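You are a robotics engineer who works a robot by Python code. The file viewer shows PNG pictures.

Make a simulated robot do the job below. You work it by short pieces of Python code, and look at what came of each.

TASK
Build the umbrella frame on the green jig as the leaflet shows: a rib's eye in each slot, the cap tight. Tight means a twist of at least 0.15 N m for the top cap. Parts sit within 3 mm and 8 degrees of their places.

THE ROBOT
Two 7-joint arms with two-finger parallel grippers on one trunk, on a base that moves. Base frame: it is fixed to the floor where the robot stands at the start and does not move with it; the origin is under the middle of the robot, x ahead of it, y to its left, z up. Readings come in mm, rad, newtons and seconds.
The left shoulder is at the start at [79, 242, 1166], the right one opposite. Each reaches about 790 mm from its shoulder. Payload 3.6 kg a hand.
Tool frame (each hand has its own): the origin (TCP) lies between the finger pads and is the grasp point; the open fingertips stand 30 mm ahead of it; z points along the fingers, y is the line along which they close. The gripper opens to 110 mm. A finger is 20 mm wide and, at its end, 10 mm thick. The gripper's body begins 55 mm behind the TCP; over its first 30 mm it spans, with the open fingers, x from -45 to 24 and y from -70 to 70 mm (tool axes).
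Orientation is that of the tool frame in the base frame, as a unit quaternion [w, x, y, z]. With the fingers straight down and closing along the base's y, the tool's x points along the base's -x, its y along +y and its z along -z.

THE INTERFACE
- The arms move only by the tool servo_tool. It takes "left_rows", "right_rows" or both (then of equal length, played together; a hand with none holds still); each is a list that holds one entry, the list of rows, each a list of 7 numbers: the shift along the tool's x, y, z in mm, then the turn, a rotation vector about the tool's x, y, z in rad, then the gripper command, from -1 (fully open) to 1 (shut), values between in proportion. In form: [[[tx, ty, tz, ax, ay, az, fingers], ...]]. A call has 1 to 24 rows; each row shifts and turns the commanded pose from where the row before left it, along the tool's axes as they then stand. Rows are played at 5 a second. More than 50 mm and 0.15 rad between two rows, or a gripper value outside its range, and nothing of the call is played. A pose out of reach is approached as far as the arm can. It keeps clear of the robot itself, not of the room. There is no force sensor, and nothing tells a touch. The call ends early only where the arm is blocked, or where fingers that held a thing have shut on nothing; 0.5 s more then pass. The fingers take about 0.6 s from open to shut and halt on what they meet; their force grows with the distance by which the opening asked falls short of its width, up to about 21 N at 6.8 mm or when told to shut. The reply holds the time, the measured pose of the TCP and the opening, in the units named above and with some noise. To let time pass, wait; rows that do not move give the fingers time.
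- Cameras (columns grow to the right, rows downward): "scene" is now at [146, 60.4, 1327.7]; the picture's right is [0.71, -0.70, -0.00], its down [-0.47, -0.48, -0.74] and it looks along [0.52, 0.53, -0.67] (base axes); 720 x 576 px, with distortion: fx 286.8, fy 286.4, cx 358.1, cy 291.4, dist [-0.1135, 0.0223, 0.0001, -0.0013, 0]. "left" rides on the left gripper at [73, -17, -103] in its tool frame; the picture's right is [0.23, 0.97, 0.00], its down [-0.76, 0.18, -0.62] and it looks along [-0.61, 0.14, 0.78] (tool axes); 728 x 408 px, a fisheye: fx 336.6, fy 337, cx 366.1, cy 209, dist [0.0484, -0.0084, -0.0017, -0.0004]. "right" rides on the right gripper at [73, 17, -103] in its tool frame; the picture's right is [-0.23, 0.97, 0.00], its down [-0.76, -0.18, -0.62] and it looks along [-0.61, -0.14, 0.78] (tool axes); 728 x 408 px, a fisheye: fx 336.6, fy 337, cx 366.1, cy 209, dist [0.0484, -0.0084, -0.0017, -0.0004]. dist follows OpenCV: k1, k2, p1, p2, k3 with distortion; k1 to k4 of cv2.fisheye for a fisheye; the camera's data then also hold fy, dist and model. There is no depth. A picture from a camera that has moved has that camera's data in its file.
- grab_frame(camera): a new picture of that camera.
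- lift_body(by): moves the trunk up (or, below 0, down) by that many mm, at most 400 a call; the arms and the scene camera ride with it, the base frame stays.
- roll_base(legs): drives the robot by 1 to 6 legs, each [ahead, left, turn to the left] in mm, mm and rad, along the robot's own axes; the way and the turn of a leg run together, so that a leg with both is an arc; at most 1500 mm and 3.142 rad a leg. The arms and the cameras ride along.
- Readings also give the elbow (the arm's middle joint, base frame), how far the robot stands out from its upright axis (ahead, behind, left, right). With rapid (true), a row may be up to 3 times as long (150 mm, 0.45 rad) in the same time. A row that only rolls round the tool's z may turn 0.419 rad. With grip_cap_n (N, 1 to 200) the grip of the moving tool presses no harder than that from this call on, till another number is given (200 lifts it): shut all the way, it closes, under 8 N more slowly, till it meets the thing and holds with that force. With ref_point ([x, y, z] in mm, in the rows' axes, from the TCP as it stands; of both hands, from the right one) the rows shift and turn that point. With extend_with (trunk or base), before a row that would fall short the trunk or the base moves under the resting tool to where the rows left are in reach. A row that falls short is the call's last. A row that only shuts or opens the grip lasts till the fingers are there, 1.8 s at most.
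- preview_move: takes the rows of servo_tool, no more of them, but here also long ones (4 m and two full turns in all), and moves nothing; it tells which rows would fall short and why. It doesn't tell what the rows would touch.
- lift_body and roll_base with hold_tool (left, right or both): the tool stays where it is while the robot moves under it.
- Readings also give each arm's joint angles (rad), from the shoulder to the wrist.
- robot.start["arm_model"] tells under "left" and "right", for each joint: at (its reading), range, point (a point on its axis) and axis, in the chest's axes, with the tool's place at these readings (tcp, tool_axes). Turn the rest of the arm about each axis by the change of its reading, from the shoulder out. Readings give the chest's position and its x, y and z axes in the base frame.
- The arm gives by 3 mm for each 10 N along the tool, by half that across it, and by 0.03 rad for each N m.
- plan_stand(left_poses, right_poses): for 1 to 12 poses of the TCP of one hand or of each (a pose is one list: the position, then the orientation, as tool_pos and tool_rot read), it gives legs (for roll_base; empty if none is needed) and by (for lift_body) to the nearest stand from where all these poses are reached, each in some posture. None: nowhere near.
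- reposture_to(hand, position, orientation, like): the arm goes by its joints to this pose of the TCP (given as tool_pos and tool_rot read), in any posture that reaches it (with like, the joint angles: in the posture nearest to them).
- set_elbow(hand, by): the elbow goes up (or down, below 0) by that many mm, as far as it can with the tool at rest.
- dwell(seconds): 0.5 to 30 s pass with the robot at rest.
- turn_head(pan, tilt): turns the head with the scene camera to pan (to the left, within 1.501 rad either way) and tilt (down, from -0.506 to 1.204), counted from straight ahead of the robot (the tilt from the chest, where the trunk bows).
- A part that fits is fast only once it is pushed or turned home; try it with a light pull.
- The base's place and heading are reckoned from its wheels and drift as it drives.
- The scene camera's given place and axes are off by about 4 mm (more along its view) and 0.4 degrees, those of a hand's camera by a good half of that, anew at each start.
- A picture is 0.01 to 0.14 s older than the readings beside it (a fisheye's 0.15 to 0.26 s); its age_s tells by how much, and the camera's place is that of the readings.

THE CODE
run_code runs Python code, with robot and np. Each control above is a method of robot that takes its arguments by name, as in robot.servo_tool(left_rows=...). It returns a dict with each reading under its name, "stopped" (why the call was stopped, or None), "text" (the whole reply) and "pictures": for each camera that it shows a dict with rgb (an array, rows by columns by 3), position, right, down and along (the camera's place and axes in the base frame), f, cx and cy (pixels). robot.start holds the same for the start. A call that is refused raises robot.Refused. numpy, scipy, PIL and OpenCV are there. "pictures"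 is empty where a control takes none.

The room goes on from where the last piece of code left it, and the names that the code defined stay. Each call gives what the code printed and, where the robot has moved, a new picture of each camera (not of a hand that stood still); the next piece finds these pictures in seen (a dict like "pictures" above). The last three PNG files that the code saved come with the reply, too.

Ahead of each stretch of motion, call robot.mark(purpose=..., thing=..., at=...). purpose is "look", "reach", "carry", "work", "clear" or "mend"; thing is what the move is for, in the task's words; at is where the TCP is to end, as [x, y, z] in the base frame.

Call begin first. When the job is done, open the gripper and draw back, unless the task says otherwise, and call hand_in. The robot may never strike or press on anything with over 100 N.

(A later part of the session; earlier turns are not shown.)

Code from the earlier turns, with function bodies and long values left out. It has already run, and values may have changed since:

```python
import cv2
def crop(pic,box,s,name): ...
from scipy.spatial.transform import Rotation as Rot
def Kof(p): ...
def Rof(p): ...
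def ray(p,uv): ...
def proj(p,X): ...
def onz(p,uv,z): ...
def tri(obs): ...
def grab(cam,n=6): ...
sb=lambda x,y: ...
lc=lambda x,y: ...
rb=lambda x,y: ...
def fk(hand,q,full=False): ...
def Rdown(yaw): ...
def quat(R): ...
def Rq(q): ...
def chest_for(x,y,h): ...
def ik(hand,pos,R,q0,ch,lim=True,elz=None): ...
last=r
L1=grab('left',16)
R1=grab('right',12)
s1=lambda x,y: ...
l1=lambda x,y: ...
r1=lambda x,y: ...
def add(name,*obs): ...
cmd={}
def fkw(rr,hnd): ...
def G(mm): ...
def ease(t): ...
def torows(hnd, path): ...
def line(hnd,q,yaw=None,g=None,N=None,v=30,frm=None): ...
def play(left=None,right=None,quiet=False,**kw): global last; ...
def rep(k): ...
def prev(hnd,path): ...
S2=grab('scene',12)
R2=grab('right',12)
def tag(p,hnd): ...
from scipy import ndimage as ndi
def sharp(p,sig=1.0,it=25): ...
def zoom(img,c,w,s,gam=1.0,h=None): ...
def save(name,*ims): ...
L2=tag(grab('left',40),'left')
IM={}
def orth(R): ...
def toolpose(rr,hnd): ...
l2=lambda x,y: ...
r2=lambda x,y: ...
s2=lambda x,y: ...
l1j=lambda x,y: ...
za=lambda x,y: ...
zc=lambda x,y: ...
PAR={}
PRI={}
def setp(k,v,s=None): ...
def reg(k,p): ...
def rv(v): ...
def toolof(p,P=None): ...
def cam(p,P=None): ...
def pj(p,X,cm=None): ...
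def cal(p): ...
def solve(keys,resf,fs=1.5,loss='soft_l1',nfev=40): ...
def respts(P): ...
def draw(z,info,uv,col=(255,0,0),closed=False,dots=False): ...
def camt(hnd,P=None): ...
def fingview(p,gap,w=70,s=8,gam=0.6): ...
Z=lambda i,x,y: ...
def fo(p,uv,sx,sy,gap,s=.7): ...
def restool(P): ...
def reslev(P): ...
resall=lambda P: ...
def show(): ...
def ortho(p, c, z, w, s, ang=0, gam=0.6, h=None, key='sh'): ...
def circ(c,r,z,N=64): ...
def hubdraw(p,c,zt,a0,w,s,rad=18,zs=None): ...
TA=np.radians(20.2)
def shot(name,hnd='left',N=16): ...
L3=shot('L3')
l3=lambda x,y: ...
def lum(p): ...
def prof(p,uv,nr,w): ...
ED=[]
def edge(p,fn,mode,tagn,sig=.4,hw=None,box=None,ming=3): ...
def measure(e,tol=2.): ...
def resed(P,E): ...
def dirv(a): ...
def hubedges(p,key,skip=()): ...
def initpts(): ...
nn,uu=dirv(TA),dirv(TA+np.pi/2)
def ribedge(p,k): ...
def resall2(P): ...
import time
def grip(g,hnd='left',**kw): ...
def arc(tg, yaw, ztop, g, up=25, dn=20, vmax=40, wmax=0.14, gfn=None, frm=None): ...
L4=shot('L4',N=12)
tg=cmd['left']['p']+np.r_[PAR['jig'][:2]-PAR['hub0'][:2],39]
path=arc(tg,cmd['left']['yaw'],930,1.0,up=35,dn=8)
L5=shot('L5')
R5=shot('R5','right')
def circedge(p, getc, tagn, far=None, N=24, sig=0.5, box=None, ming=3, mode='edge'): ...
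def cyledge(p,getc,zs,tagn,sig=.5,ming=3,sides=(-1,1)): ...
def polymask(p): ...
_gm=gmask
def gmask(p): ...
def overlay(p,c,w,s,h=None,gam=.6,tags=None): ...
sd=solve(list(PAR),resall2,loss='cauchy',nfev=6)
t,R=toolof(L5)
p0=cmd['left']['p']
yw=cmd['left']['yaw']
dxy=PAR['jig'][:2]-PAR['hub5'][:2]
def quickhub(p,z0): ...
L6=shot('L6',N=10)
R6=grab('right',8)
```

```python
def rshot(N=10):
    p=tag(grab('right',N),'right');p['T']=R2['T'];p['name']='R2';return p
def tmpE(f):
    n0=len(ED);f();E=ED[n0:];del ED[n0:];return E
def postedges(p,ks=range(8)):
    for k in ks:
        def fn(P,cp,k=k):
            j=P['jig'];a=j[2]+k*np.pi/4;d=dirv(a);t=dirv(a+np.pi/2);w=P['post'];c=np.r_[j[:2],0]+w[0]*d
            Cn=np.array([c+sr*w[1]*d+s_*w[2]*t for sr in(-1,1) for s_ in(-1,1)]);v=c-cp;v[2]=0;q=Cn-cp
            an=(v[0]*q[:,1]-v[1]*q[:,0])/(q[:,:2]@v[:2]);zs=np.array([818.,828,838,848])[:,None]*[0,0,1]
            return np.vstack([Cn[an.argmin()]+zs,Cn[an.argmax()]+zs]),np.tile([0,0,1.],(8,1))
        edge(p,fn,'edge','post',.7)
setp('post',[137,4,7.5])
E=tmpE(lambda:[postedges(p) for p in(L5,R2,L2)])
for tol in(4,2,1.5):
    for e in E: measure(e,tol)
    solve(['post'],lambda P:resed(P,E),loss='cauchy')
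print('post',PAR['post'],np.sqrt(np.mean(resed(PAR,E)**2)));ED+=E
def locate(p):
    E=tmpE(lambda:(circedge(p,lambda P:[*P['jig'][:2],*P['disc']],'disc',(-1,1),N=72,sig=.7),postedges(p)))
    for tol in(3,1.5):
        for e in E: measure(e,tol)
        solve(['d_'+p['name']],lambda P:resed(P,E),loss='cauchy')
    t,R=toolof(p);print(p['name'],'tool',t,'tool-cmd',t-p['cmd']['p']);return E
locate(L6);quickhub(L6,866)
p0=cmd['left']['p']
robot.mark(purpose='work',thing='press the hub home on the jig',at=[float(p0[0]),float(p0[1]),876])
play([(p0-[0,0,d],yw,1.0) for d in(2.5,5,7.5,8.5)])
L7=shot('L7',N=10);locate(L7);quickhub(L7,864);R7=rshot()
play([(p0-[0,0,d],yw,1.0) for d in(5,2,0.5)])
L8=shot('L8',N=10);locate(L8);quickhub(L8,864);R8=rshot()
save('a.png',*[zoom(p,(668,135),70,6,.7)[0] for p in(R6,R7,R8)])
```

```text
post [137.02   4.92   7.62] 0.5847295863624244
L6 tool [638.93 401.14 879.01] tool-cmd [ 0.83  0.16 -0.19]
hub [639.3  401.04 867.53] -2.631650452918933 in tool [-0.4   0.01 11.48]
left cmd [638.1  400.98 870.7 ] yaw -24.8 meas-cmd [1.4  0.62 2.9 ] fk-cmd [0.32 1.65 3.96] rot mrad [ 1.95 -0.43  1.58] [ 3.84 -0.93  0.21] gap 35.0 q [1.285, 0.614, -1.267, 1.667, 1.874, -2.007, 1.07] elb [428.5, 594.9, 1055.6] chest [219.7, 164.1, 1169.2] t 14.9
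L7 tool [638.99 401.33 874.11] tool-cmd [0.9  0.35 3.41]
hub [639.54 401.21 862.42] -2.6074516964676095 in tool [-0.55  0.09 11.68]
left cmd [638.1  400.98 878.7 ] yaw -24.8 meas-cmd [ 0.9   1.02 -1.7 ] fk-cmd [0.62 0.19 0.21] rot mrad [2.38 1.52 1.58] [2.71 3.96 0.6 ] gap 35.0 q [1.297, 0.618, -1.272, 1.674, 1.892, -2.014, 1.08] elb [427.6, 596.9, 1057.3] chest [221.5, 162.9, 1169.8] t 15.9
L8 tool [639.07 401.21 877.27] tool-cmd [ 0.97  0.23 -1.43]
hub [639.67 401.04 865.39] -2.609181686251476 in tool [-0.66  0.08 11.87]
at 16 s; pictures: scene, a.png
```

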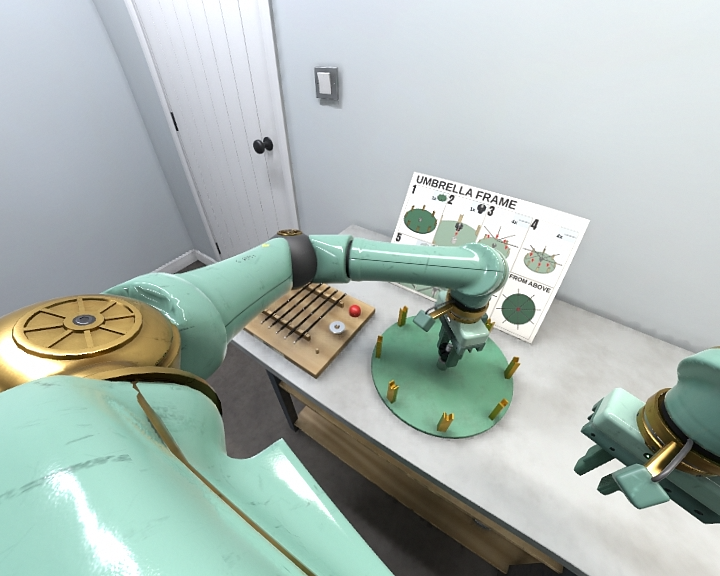

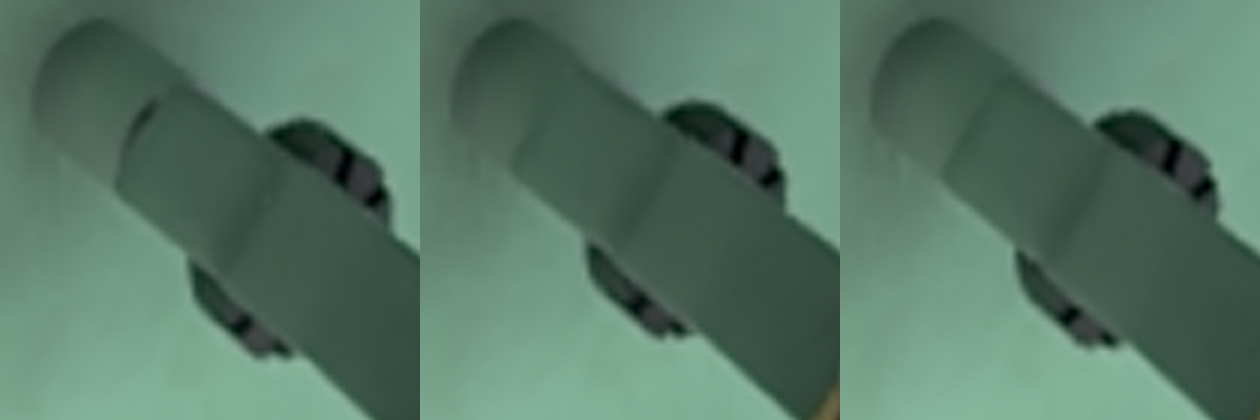

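```python
play([(p0-[0,0,d],yw,1.0) for d in(3,6,9,11,12.5)])
L9=shot('L9',N=10);locate(L9);quickhub(L9,863);R9=rshot();S9=grab('scene',10)
save('a.png',*[zoom(p,(668,135),70,6,.7)[0] for p in(R7,R9)],zoom(S9,(444,352),42,10,.7)[0])
# board top and the hub's foot as it stood on the board
z,i=zoom(R1,pj(R1,[441,579,835])[0],42,16,.55)
for zz,col in((814,(255,0,0)),(816,(0,255,0))): draw(z,i,pj(R1,circ(PAR['hub0'],8,zz)),col,True)
save('b.png',z)
```

```text
left cmd [638.1  400.98 866.7 ] yaw -24.8 meas-cmd [0.9  0.62 1.7 ] fk-cmd [ 1.   -0.21  4.01] rot mrad [ 3.48 -2.81  1.58] [ 2.87 -3.55  0.43] gap 35.0 q [1.276, 0.614, -1.269, 1.667, 1.857, -1.993, 1.063] elb [425.7, 596.8, 1052.2] chest [221.0, 162.8, 1170.0] t 17.1
L9 tool [639.16 400.85 869.1 ] tool-cmd [ 1.07 -0.13  2.4 ]
hub [638.92 400.96 863.13] -2.642608644288834 in tool [ 0.27 -0.03  5.97]
at 17 s; pictures: scene, left, a.png, b.png
```

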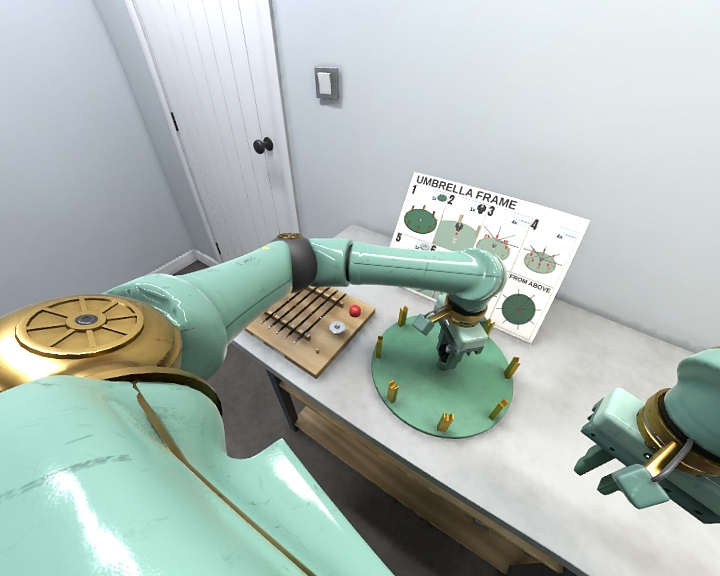

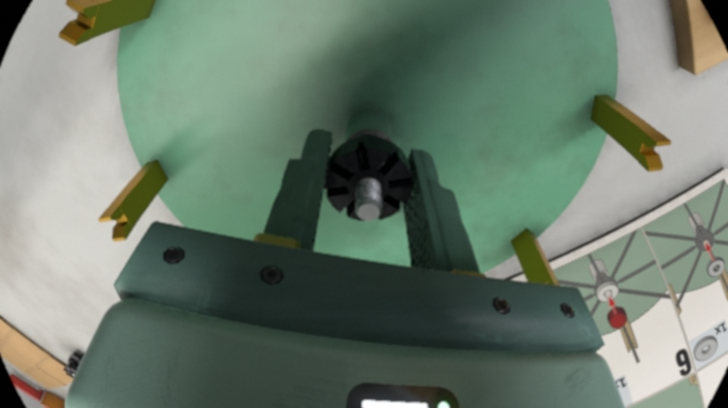

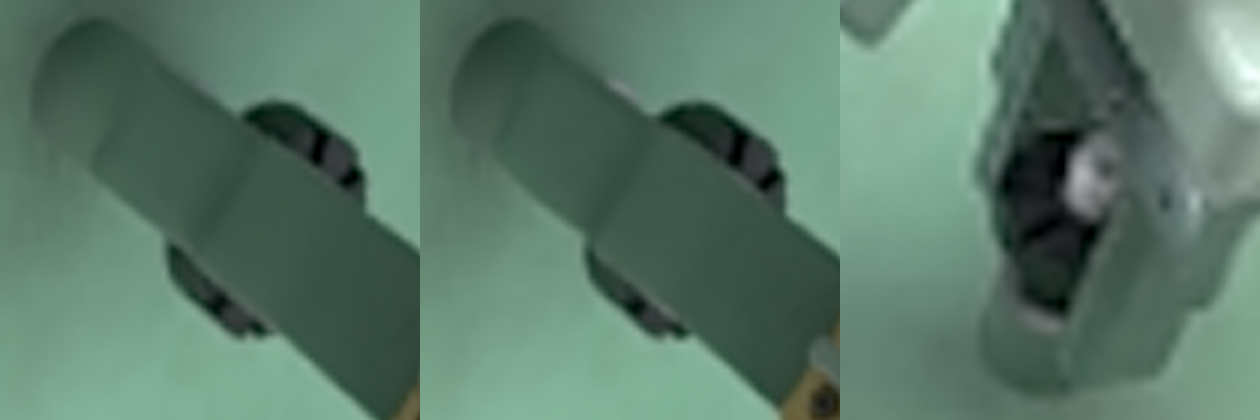

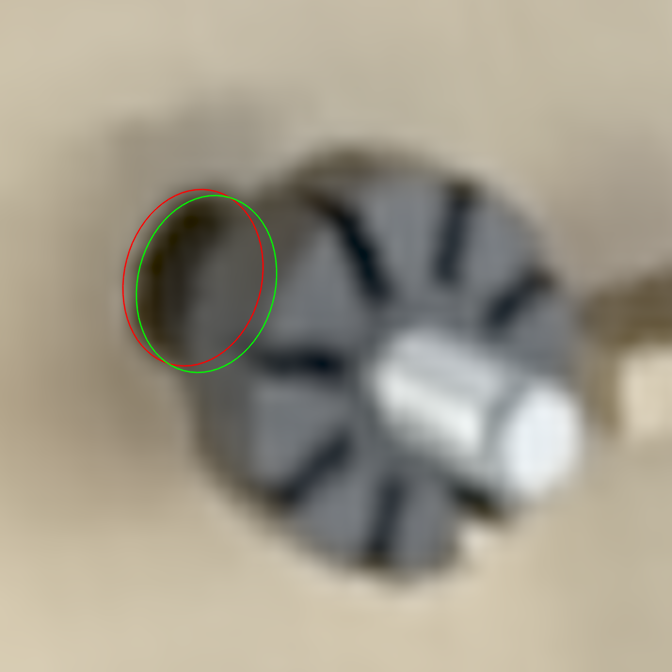

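```python
OFFB=np.array([0.6,0.2,0.4])
def ribpose(k):
    ne=PAR['Xeye%d'%k]@nn;ng=ne+(50 if k!=6 else -50);r=PAR['rib%d'%k]
    return ng*nn+(r[0]+(r[1]-r[0])*(ng-620)/140)*uu+[0,0,PAR['ribz'][0]+24],TA+(r[1]-r[0])/140-(np.pi if k==6 else 0)
fl=lambda v:[float(round(x,1)) for x in v]
p0=cmd['left']['p']
robot.mark(purpose='clear',thing='hub on the jig',at=fl(p0+[0,0,3]))
play([(p0+[0,0,2],yw,G(48)),(p0+[0,0,3],yw,G(48))],quiet=True)
tg,yg=ribpose(1)
robot.mark(purpose='reach',thing='first rib',at=fl(tg))
path=arc(tg-OFFB,yg,925,None,up=42,dn=25,gfn=lambda s:G(48) if s<.1 else G(14))
print(np.array([q[0] for q in path]).round().tolist())
play(path)
L10=shot('L10');R10=rshot(16);S10=shot('S10','scene',8)
save('a.png',zoom(L10['sh'],(380,130),300,4,.6,260)[0]);save('b.png',zoom(R10,(668,135),80,10,.6)[0])
```

```text
[[638.0, 401.0, 878.0], [638.0, 401.0, 897.0], [638.0, 401.0, 916.0], [632.0, 408.0, 925.0], [615.0, 430.0, 925.0], [592.0, 459.0, 925.0], [569.0, 488.0, 925.0], [546.0, 518.0, 925.0], [523.0, 547.0, 925.0], [500.0, 576.0, 921.0], [477.0, 605.0, 912.0], [459.0, 627.0, 899.0], [454.0, 634.0, 884.0], [454.0, 634.0, 871.0], [454.0, 634.0, 862.0], [454.0, 634.0, 858.0]]
left cmd [453.64 634.24 857.84] yaw 20.3 meas-cmd [-1.44 -0.74 -2.04] fk-cmd [-0.76 -0.    0.39] rot mrad [-1.97 -0.35 -3.99] [-0.84 -0.78 -1.95] gap 14.0 q [1.068, 1.536, -1.297, 2.065, 1.78, -1.466, 1.189] elb [194.7, 716.4, 1145.4] chest [221.3, 162.7, 1169.3] t 21.8
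at 22 s; pictures: scene, left, a.png, b.png
```

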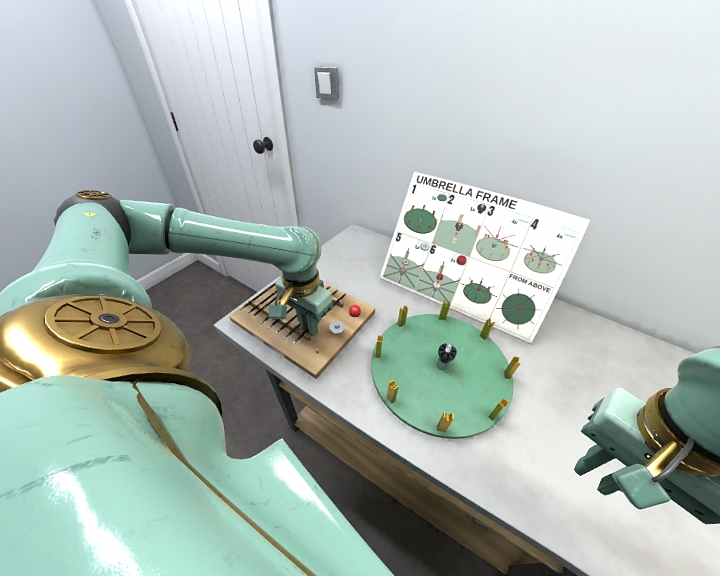

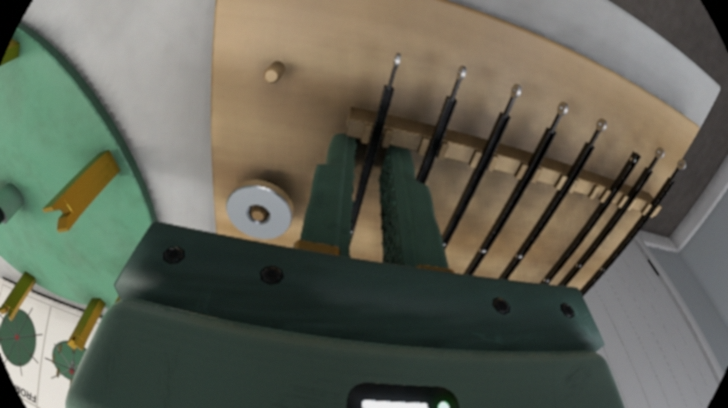

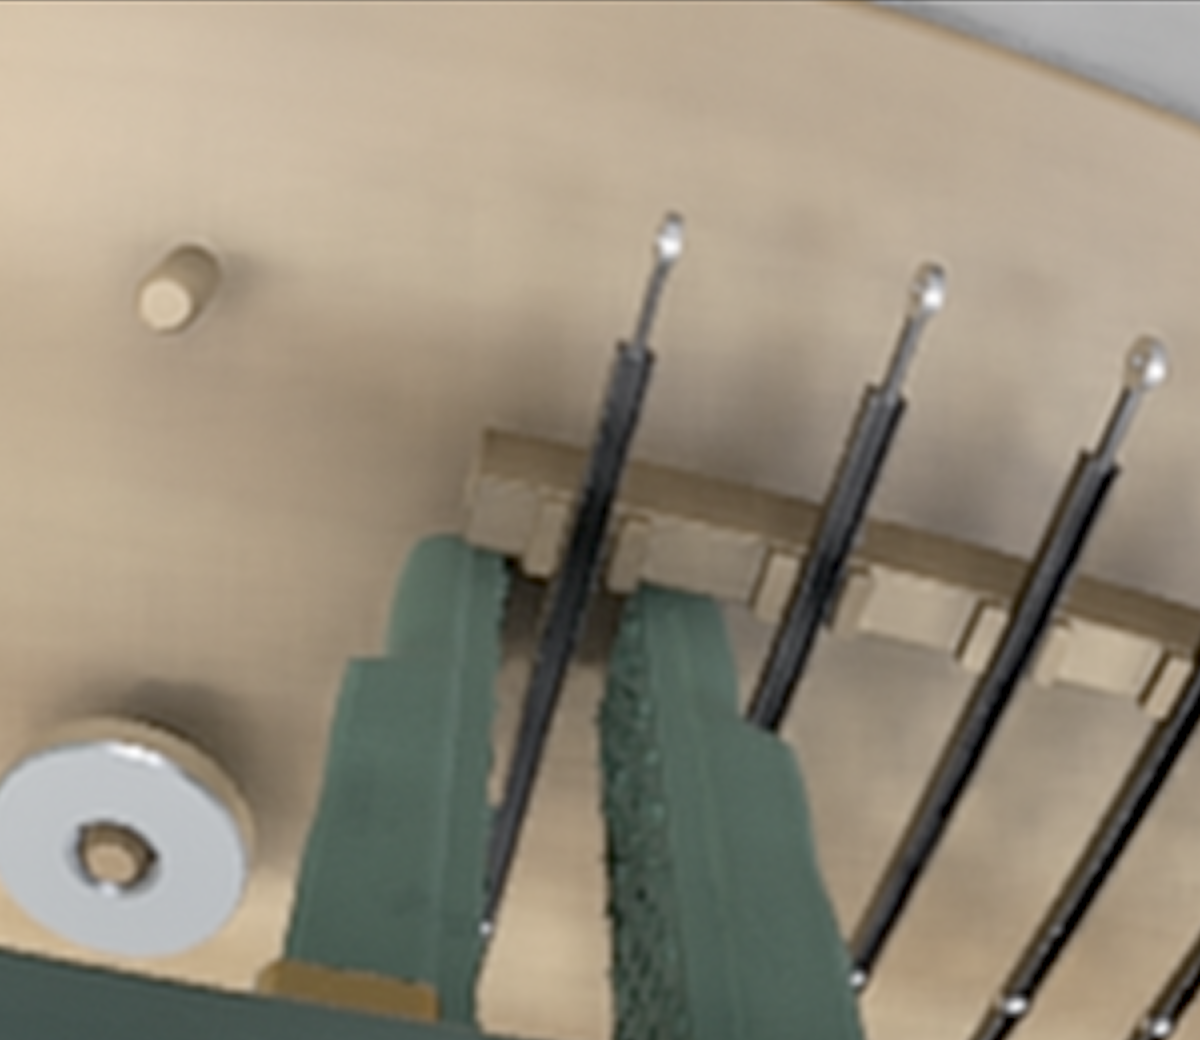

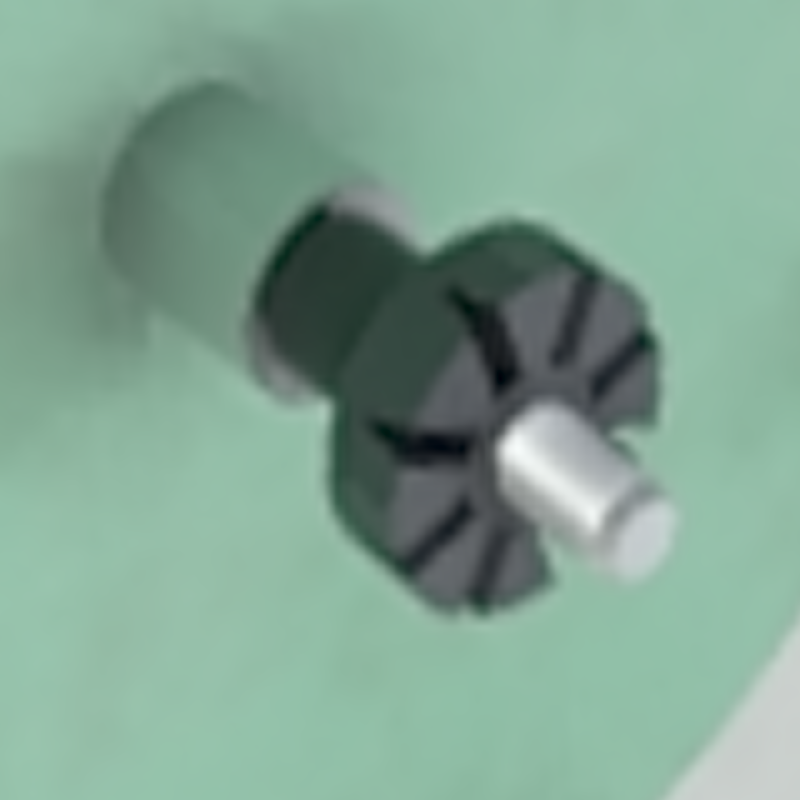

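```python
iz=(230,0,4)
q=cal(L10);t,R=toolof(L10)
for nm,uv,z in (('eye',(670,237),834.3),('shoulder',(635,347),834.3),('rail back',(700,595),832.3),('rail front',(705,535),832.3),('rivet',(486,929),835.5)):
    print(nm,R.T@(onz(q,Z(iz,*uv),z)-t))
save('a.png',ortho(L10,onz(q,Z(iz,670,237),834.3)+25*uu+8*nn,834.3,70,18,TA,.8,36))
def enh(z,lo,hi): return np.clip((z.astype(float)-lo)/(hi-lo)*255,0,255).astype(np.uint8)
save('b.png',enh(zoom(L3['sh'],(367,165),90,8,.5)[0],0,130),enh(zoom(L9['sh'],(369,170),90,8,.5)[0],0,110))
def forkdraw(p,k,zb,w=50,s=10):
    j=PAR['jig'];a=j[2]+k*np.pi/4;d=dirv(a);tt=dirv(a+np.pi/2);c=np.r_[j[:2],0]+137*d;sg=np.sign((cam(p)[0]-c)@d);c=c+sg*4.92*d
    z,i=zoom(p.get('sh',p['rgb']),pj(p,c+[0,0,858])[0],w,s,.6)
    for zz in(852,856,860,864): draw(z,i,pj(p,[c+x*tt+[0,0,zz] for x in(-8,-4,0,4,8)]),(255,0,0) if zz!=856 else (0,0,255),dots=True)
    return z
save('c.png',forkdraw(L9,1,0),forkdraw(L9,6,0),forkdraw(R2,5,0))
```

```text
eye [48.67 -0.23 22.71]
shoulder [37.23 -0.6  22.71]
rail back [11.29 13.84 24.69]
rail front [18.37 12.28 24.69]
rivet [-39.05   0.6   21.51]
at 22 s; pictures: a.png, b.png, c.png
```

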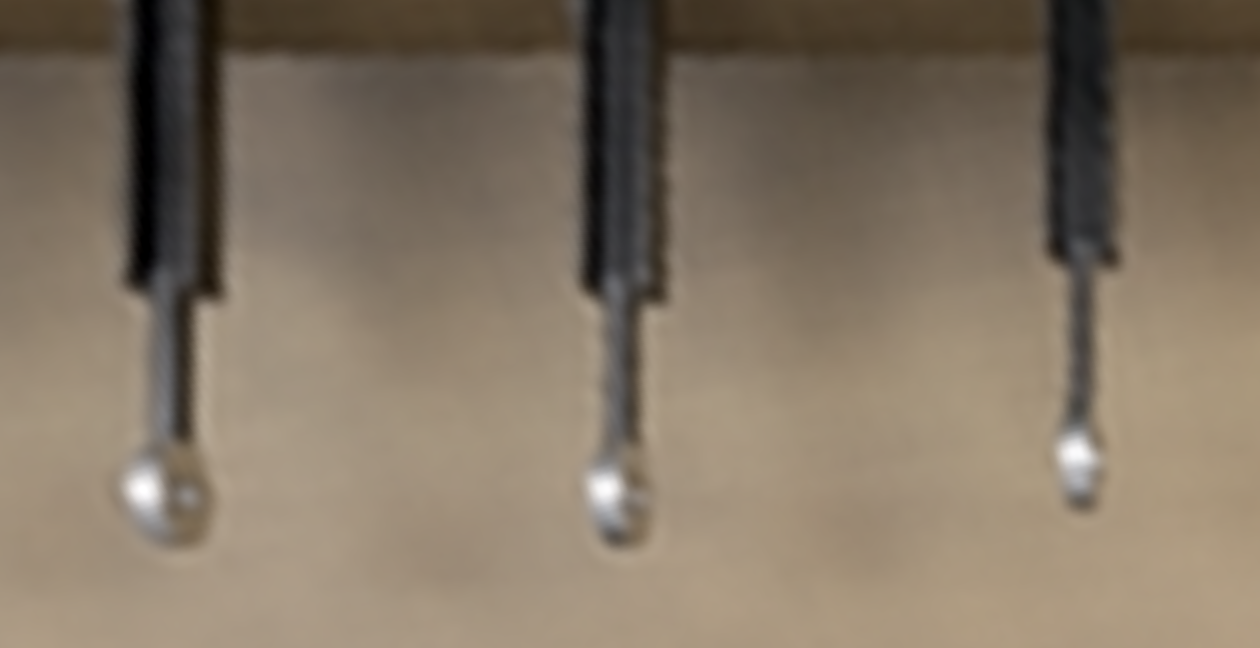

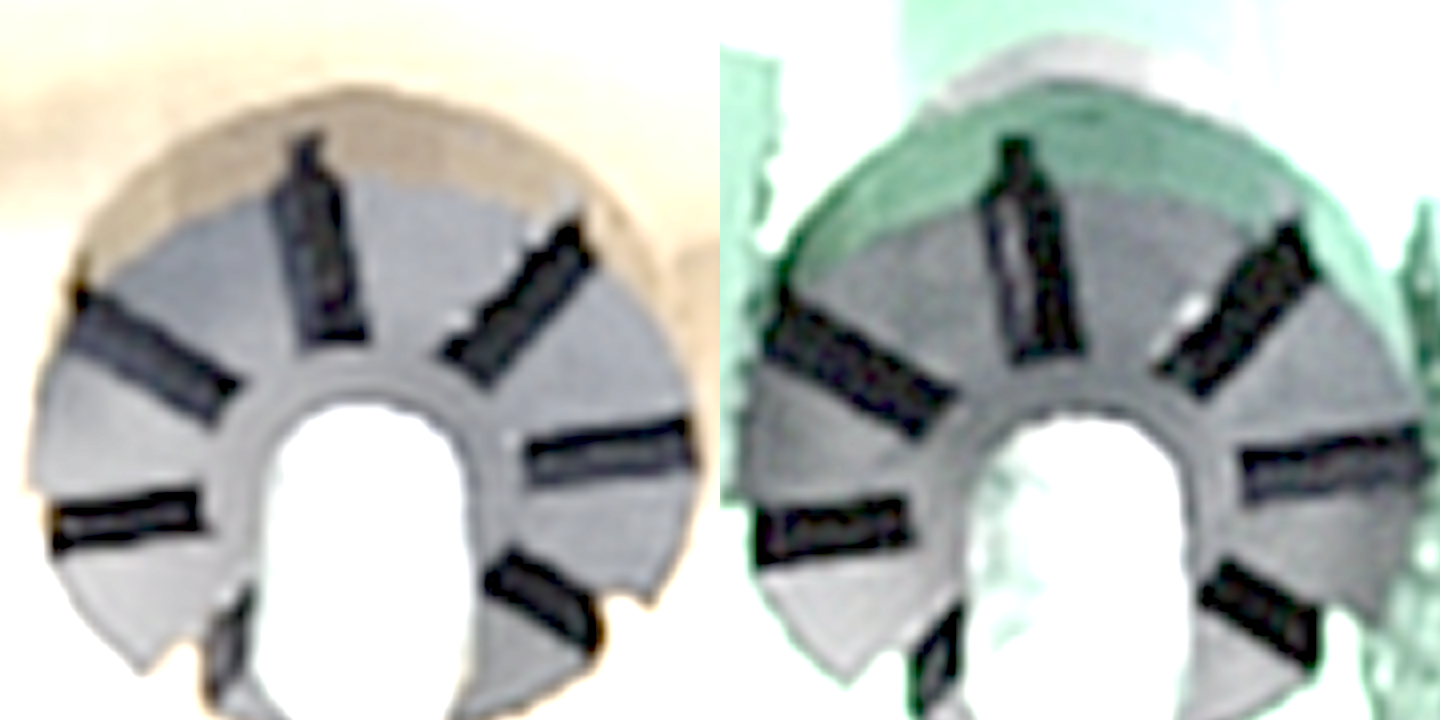

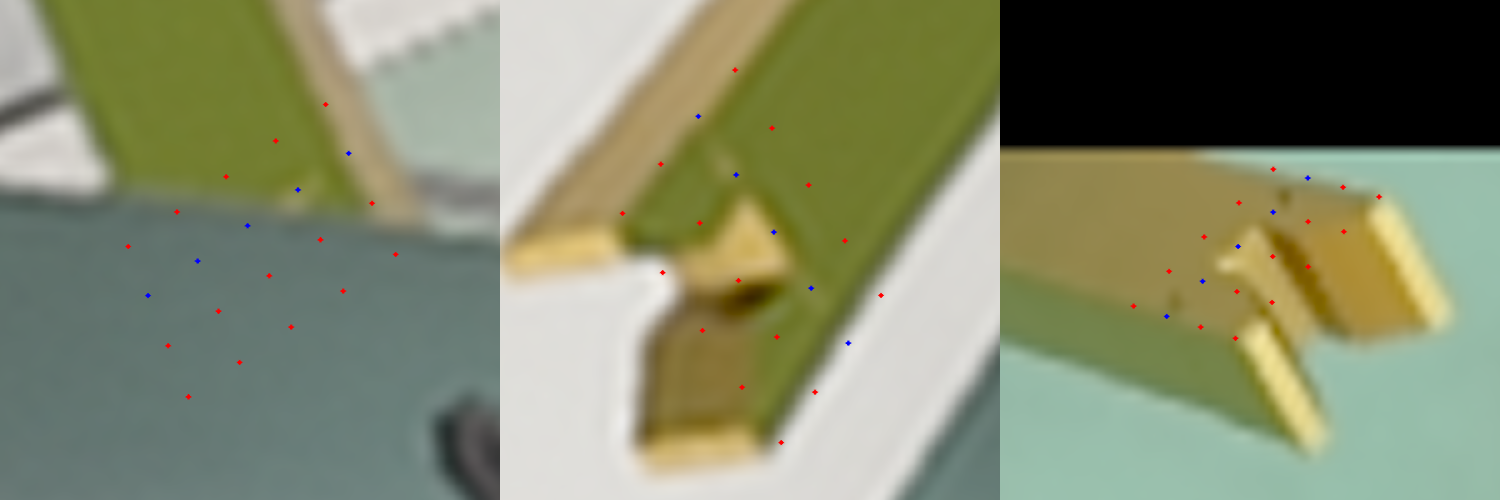

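```python
def ribedge2(p,k,ns):
    ns=np.array(ns,float)
    def fn(P,cp):
        r=P['rib%d'%k];us=r[0]+(r[1]-r[0])*(ns-620)/140;return ns[:,None]*nn+us[:,None]*uu+[0,0,P['ribz'][0]],np.tile(nn,(len(ns),1))
    return edge(p,fn,'dark','rib%d'%k,.5,2.1)
NS=np.r_[610,614,618,np.arange(642,675,6.),np.arange(704,745,8.)]
def rshot(name=None,N=10):
    p=tag(grab('right',N),'right');p['T']=R2['T'];p['name']=name or 'Rq';setp('d_'+p['name'],PAR['d_R2'],[.5]*3+[.001]*3)
    if name: IM[name]=p
    return p
def discedge(p,far=(-1,.3)): return circedge(p,lambda P:[*P['jig'][:2],*P['disc']],'disc',far,N=72,sig=.7)
for k in ('L6','L7','L8','S5','L4','S10'): IM.pop(k,None)
R10=rshot('R10',20)
for k in range(1,9): ribedge2(L10,k,NS)
for k,uv in (('eye1',(670,238)),('eye2',(928,289)),('eye3',(1146,363))): add(k,(L10,Z(iz,*uv)))
postedges(L10,[1,2,3]);postedges(R10);discedge(R10);postedges(L9);discedge(L9,(-1,1))
setp('hub',[*PAR['jig'][:2],862.2,PAR['jig'][2]]);hubedges(R10,'hub');cyledge(R10,lambda P:[*P['hub'][:3],P['hubr'][0]],[-3,-5,-7,-9],'hub');hubedges(L9,'hub')
def BA(nfev=6,tols=(3,1.5)):
    global sd
    keys=[k for k in PAR if k[:2]!='d_' or k[2:] in IM]
    for tol in tols:
        for e in ED: measure(e,tol if 'ok' not in e else 1.5)
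        sd=solve(keys,resall2,loss='cauchy',nfev=nfev)
t0=time.time();BA(4);print(time.time()-t0)
for k in ['m_left','jig','Xped','disc','hub','hubr','ribz','Xeye1','Xeye2']+['rib%d'%k for k in range(1,9)]: print(k,PAR[k],sd[k])
print(np.degrees([PAR['hub'][3],PAR['jig'][2]]),(PAR['d_R10']-PAR['d_R2'])*[1,1,1,1e3,1e3,1e3])
t,R=toolof(L10);print('tool',t,t-L10['cmd']['p'],'eye in tool',R.T@(PAR['Xeye1']-t),1e3*Rot.from_matrix(R@Rdown(L10['cmd']['yaw']).T).as_rotvec())
grip(1.0)
L11=shot('L11');IM.pop('L11')
save('a.png',zoom(L10['sh'],(385,110),90,7,.6,130)[0],zoom(L11['sh'],(385,110),90,7,.6,130)[0])
```

```text
32.295411348342896
m_left [ 2.   -1.38 -1.75 -0.    0.    0.  ] [0.35 0.18 0.71 0.   0.   0.  ]
jig [639.81 401.8   -0.04 137.15 864.55] [0.41 0.2  0.   0.19 0.79]
Xped [639.82 401.78 832.03] [0.41 0.21 0.79]
disc [807.13 149.95] [0.85 0.29]
hub [639.5  401.11 862.31  -0.05] [0.43 0.23 0.79 0.  ]
hubr [17.65] [0.05]
ribz [834.16] [0.83]
Xeye1 [407.19 617.12 834.25] [0.39 0.29 0.88]
Xeye2 [396.36 640.65 834.25] [0.39 0.33 0.88]
rib1 [438.53 438.63] [0.25 0.32]
rib2 [464.   464.18] [0.28 0.34]
rib3 [489.03 489.08] [0.31 0.37]
rib4 [514.12 514.1 ] [0.35 0.41]
rib5 [539.2  539.24] [0.39 0.44]
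rib6 [572.86 572.85] [0.46 0.48]
rib7 [589.49 589.5 ] [0.49 0.51]
rib8 [614.63 614.48] [0.55 0.58]
[-2.66 -2.3 ] [-0.21  0.37  0.58  0.87  0.07 -0.19]
tool [452.47 633.88 857.47] [-1.17 -0.36 -0.36] eye in tool [48.28 -0.19 23.23] [-1.54 -0.49 -3.72]
left cmd [453.64 634.24 857.84] yaw 20.3 meas-cmd [-1.84 -0.54 -2.14] fk-cmd [-1.55  0.04  0.08] rot mrad [-1.97 -0.35 -3.99] [-1.59  0.25 -2.35] gap 3.2 q [1.066, 1.538, -1.297, 2.066, 1.78, -1.464, 1.187] elb [194.4, 715.5, 1147.6] chest [221.4, 162.7, 1169.3] t 22.6
at 23 s; pictures: scene, left, a.png
```

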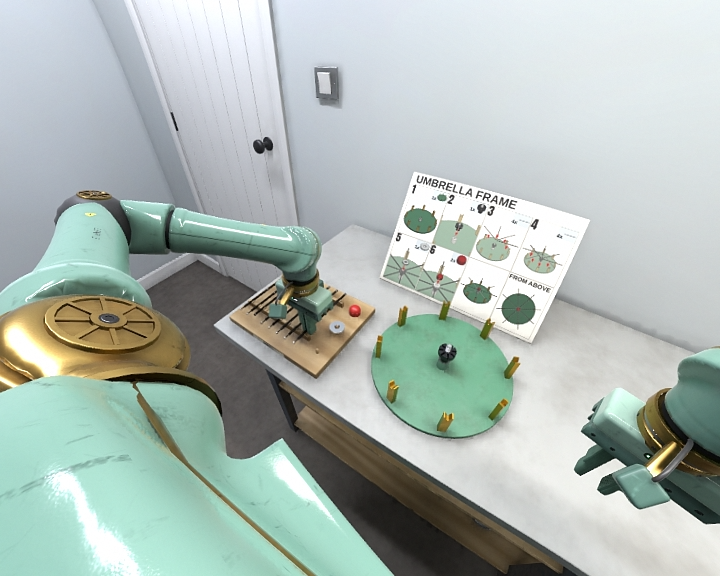

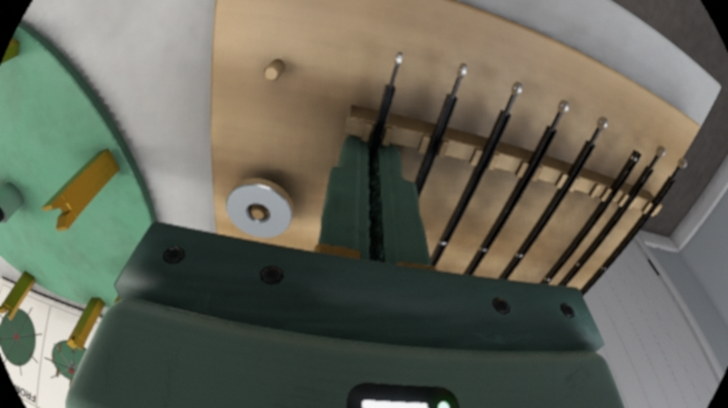

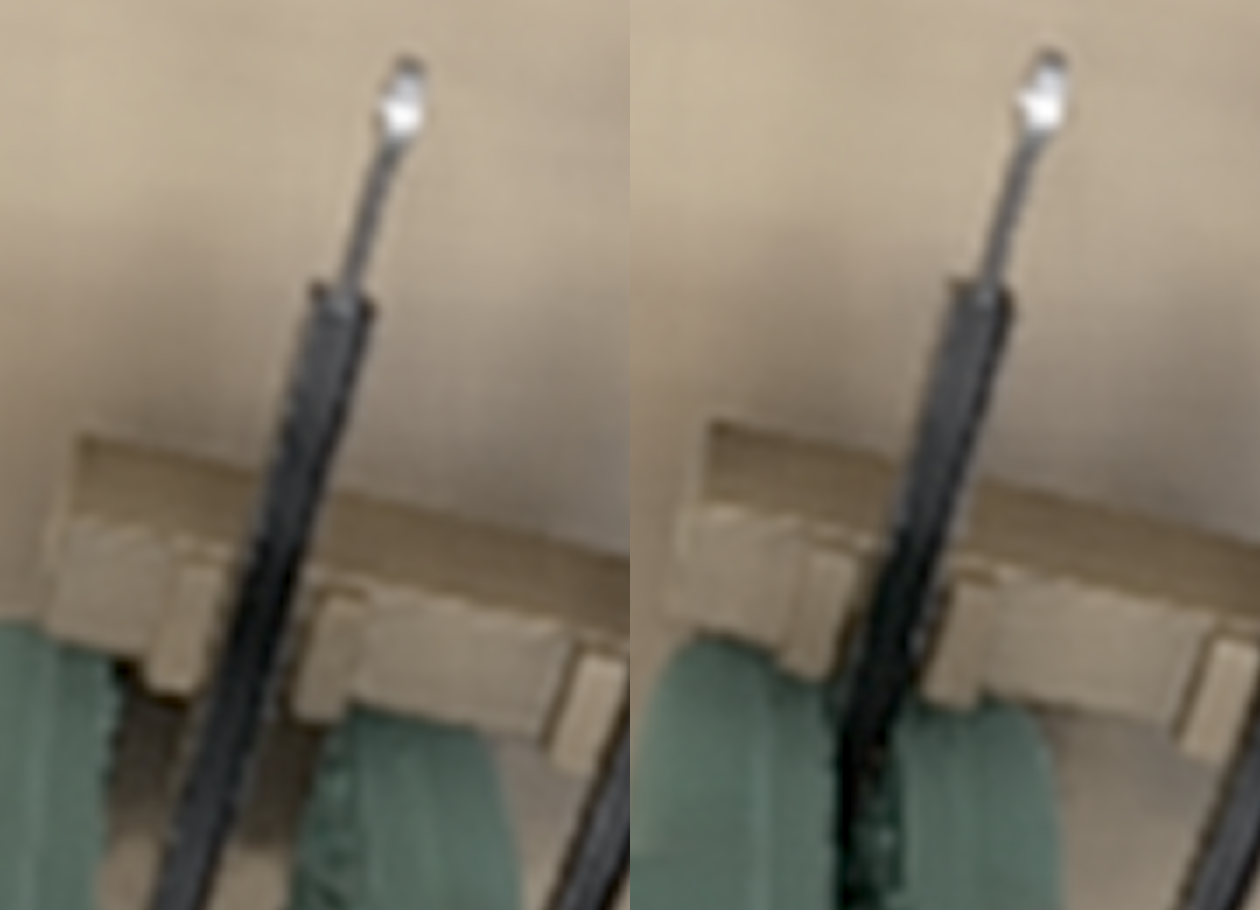

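```python
REYE=12.7
def slotyaw(k): return PAR['jig'][2]+(k if k<=2 else k-8)*np.pi/4
def slotpose(k,ex,ez,z):
    a=slotyaw(k);return np.r_[PAR['hub'][:2],z+ez]+(REYE+ex)*dirv(a),a
def carry(k,ex,ez,off=(0.5,0.2,0.3),name='rib',wmax=.14):
    tg,a=slotpose(k,ex,ez,868.5)
    robot.mark(purpose='carry',thing=name+": its eye into a slot of the hub, its shaft into the jig's fork",at=fl(tg-[0,0,10]))
    path=arc(tg-np.array(off),a,922,1.0,up=22,dn=8,wmax=wmax);return path
path=carry(7,48.8,23.3,name='first rib');print([(*q[0].round().tolist(),round(np.degrees(q[1]))) for q in path])
print(prev('left',path))
play(path)
L12=shot('L12');R12=rshot()
save('a.png',zoom(L12['sh'],(405,70),140,7,.6)[0]);save('b.png',zoom(R12,(640,170),176,6,.7)[0])
```

```text
[(454.0, 634.0, 865.0, 20), (454.0, 634.0, 880.0, 20), (460.0, 627.0, 899.0, 18), (479.0, 603.0, 915.0, 13), (504.0, 572.0, 922.0, 5), (529.0, 541.0, 922.0, -2), (555.0, 510.0, 922.0, -10), (580.0, 480.0, 922.0, -17), (605.0, 449.0, 922.0, -25), (630.0, 418.0, 922.0, -32), (655.0, 387.0, 922.0, -40), (674.0, 363.0, 922.0, -45), (681.0, 356.0, 914.0, -47), (681.0, 356.0, 899.0, -47), (681.0, 356.0, 892.0, -47)]
every row is in reach
left cmd [680.71 355.72 891.5 ] yaw -47.3 meas-cmd [0.49 0.58 0.4 ] fk-cmd [-0.65 -0.64  0.66] rot mrad [-1.83  0.8   2.06] [-1.32  1.23  1.82] gap 3.2 q [1.328, 0.417, -1.223, 1.466, 1.894, -2.091, 0.7] elb [462.2, 543.8, 1057.0] chest [221.6, 162.6, 1169.3] t 26.1
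at 26 s; pictures: scene, left, a.png, b.png
```

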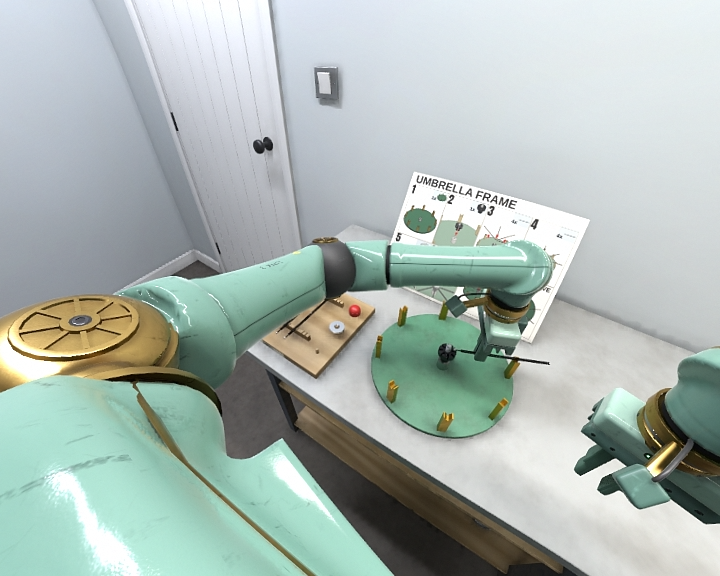

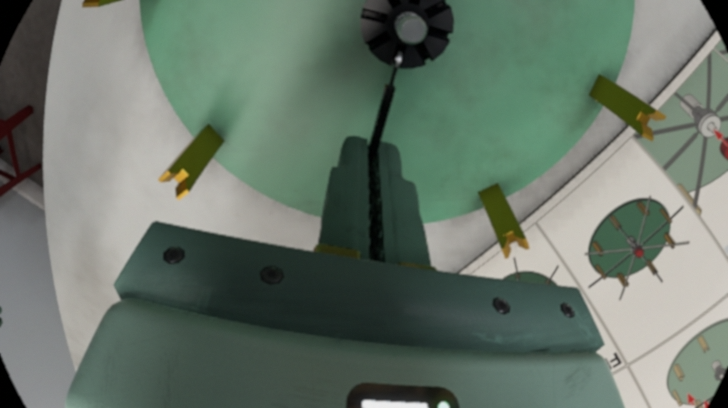

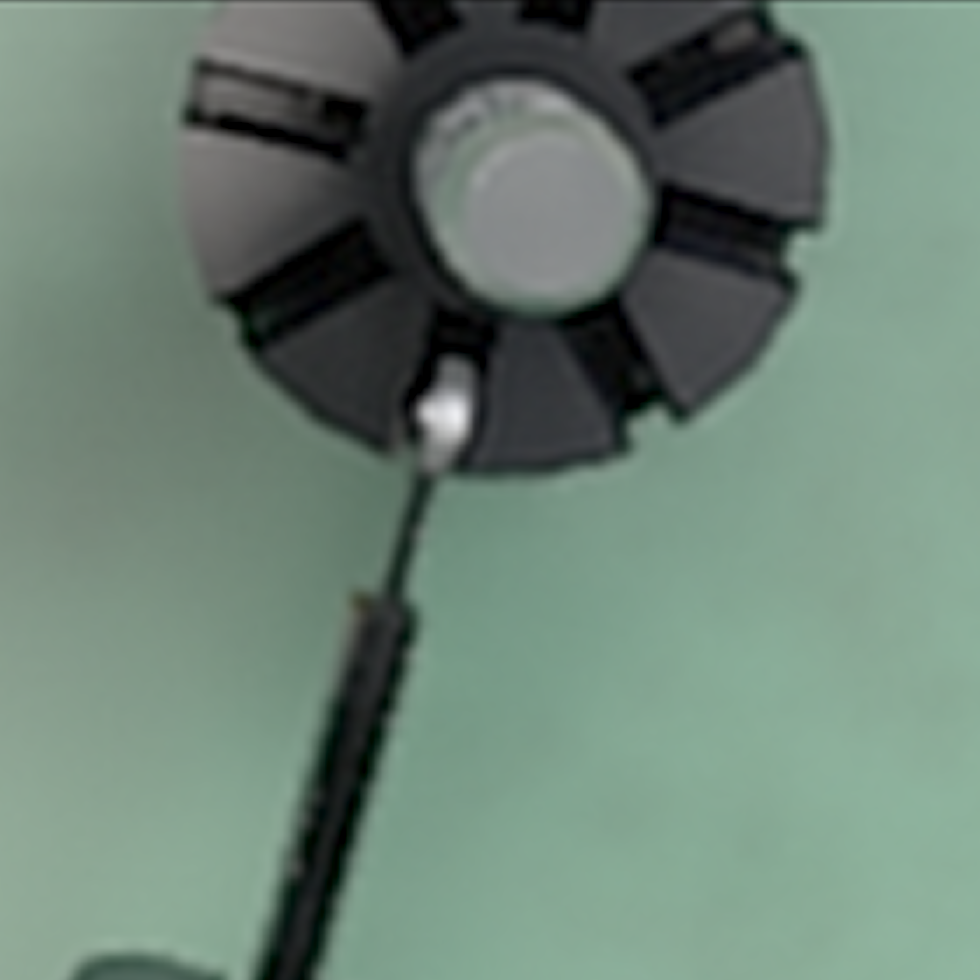

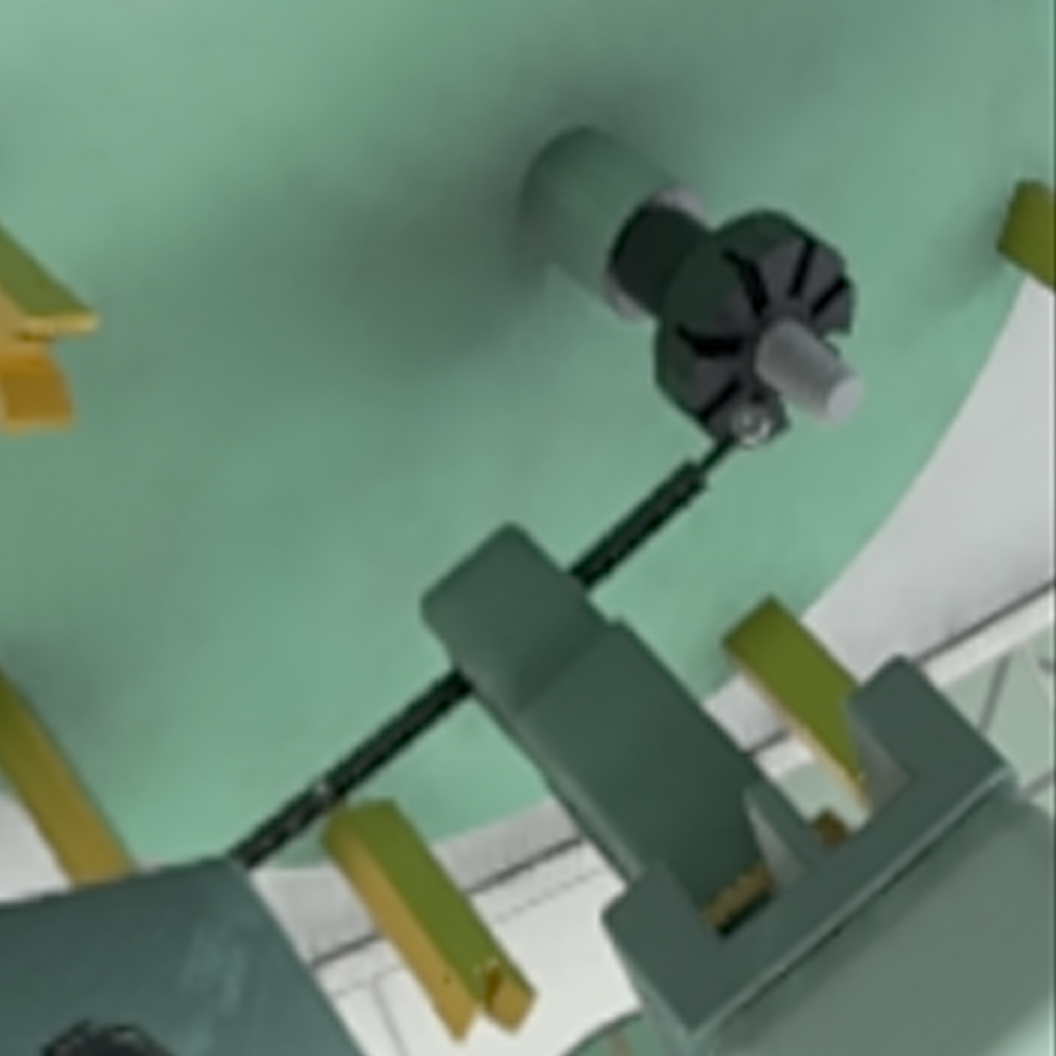

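```python
def ribline(P,key,k,rs):
    v=P[key];a=slotyaw(k);rs=np.array(rs,float);s=(rs-13)/124
    return np.r_[P['jig'][:2],0]+rs[:,None]*dirv(a)+(v[0]+(v[1]-v[0])*s)[:,None]*dirv(a+np.pi/2)+(v[2]+(v[3]-v[2])*s)[:,None]*[0,0,1],np.tile(dirv(a),(len(rs),1))
def hidden(cp,X,t,R,gap):
    # is the sight line cp->X cut by the left hand?
    out=[]
    for x in X:
        q=(x+np.linspace(0,1,300)[:,None]*(cp-x)-t)@R
        f=(np.abs(q[:,0])<14)&(np.abs(q[:,1])<gap/2+19)&(q[:,2]<33)&(q[:,2]>-60)
        b=(q[:,0]>-55)&(q[:,0]<35)&(np.abs(q[:,1])<72)&(q[:,2]<-48)&(q[:,2]>-250)
        c=(q[:,0]>30)&(q[:,0]<115)&(np.abs(q[:,1]+17)<40)&(q[:,2]<-80)&(q[:,2]>-160)
        out.append((f|b|c).any())
    return np.array(out)
def fitE(E,keys,extra=None,tols=(3,1.5)):
    for tol in tols:
        for e in E: measure(e,tol)
        s=solve(keys,(lambda P:resed(P,E)) if extra is None else (lambda P:np.concatenate([resed(P,E),extra(P)])),loss='cauchy')
    return s
def sshot(N=8):
    p=tag(grab('scene',N),'scene');p['T']=S2['T'];p['name']='Sq';setp('d_Sq',PAR['d_S2'],[.5]*3+[.001]*3);return p
def hubtop(p,key,skip):
    E=hubedges(p,key,skip)
    h=PAR[key];cp=cam(p)[0];az=np.arctan2(cp[1]-h[1],cp[0]-h[0])
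    for k in range(8):
        if k in skip or np.cos(h[3]+k*np.pi/4-az)>=-.75: continue
        def fn(P,cp,k=k):
            h=P[key];d=dirv(h[3]+k*np.pi/4);r=np.array([10.5,12,13.5,15.])[:,None];return h[:3]+r*d,np.tile(d,(4,1))
        e=edge(p,fn,'dark',key,.4,1.7,ming=1.5);e['flat']=True
filled=[]
def ribcheck(L,Rr,k,ez,S=None,held=True):
    a=slotyaw(k);d=dirv(a);tt=dirv(a+np.pi/2)
    EL=locate(L);ER=tmpE(lambda:(postedges(Rr),discedge(Rr)));fitE(ER,['d_'+Rr['name']])
    t,R=toolof(L);gap=L['rr']['left_finger_gap']
    setp('hubq',PAR['hub'],[1,1,.05,.01]);EH=tmpE(lambda:hubtop(L,'hubq',filled+[k]));fitE(EH,['hubq']);h=PAR['hubq'].copy()
    J0=np.r_[PAR['jig'][:2],0];g=t+R@[0,0,ez];rg=(g-J0)@d
    def pred(r): x=g+R[:,0]*(rg-r);return (x-J0)@tt,x[2]
    v0=np.array([pred(13)[0],pred(137)[0],pred(13)[1],pred(137)[1]]);setp('rq',v0,[2,2,2,4])
    def mk():
        for rs,hw in (([20,21,22],.75),(np.arange(28,rg-13,2.),1.8)):
            edge(L,lambda P,cp,rs=rs:ribline(P,'rq',k,rs),'dark','rq',.4,hw)
        for p in [Rr]+([S] if S is not None else []):
            rs=np.r_[np.arange(30,126,4.),np.arange(150,190,5.)];rs=rs[~hidden(cam(p)[0],ribline(PAR,'rq',k,rs)[0],t,R,gap)]
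            if len(rs): edge(p,lambda P,cp,rs=rs:ribline(P,'rq',k,rs),'dark','rq',.6 if p is Rr else 1.,2.3,ming=8)
    E=tmpE(mk)
    def ex(P):
        x=R.T@(ribline(P,'rq',k,[rg])[0][0]-t);return np.array([x[1]/.3,(x[2]-ez)/1.])*held
    s=fitE(E,['rq'],ex);v=PAR['rq'].copy()
    # shoulder of the rib along its axis
    rs=np.arange(20,31,.1);X=ribline(PAR,'rq',k,rs)[0];w=0
    for y in np.r_[np.arange(-2,-.9,.25),np.arange(1,2.1,.25)]:
        uv=pj(L,X+y*tt);w=w+ndi.map_coordinates(lum(L),[uv[:,1],uv[:,0]],order=3,prefilter=False)
    rsh=rs[np.argmin(np.gradient(w))];re=rsh-11.4-(h[:3]-J0)@d
    sl=(h[:3]+13*dirv(h[3]+k*np.pi/4)-J0)@tt
    print('hub',h[:3],round(np.degrees(h[3]),2),'| eye r %.2f lat err %.2f z %.2f | fork lat %.2f z %.2f'%(re,v[0]-sl,v[2],v[1],v[3]),'| pred',v0,'sd',s['rq'],[int(e['ok'].sum()) for e in E])
    z,i=zoom(L['sh'],(405,60),120,6,.6)
    for e in EH+E:
        if e['p'] is L and e['ok'].any(): draw(z,i,e['m'][e['ok']],(255,255,0),dots=True)
    draw(z,i,pj(L,ribline(PAR,'rq',k,[rsh,rsh-11.4])[0]),dots=True)
    z2,i=zoom(Rr,(668,135),120,6,.7)
    for e in E:
        if e['p'] is Rr and e['ok'].any(): draw(z2,i,e['m'][e['ok']],(255,255,0),dots=True)
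    save('a.png',z,z2)
    for q in('hubq','rq'): PAR.pop(q);PRI.pop(q)
    IM.pop(L['name'],None)
    return dict(re=re,lat=v[0]-sl,z=v[2],flat=v[1],fz=v[3],rg=rg,k=k,E=EL)
S12=sshot();ck=ribcheck(L12,R12,7,23.3,S12)
```

```text
L12 tool [680.72 355.76 892.05] tool-cmd [0.01 0.04 0.55]
hub [639.51 401.57 862.31] -2.49 | eye r 12.33 lat err -0.79 z 869.40 | fork lat -0.89 z 869.70 | pred [ -1.32  -1.04 868.71 868.81] sd [0.14 0.53 0.48 0.62] [3, 10, 13, 8]
at 26 s; pictures: a.png
```

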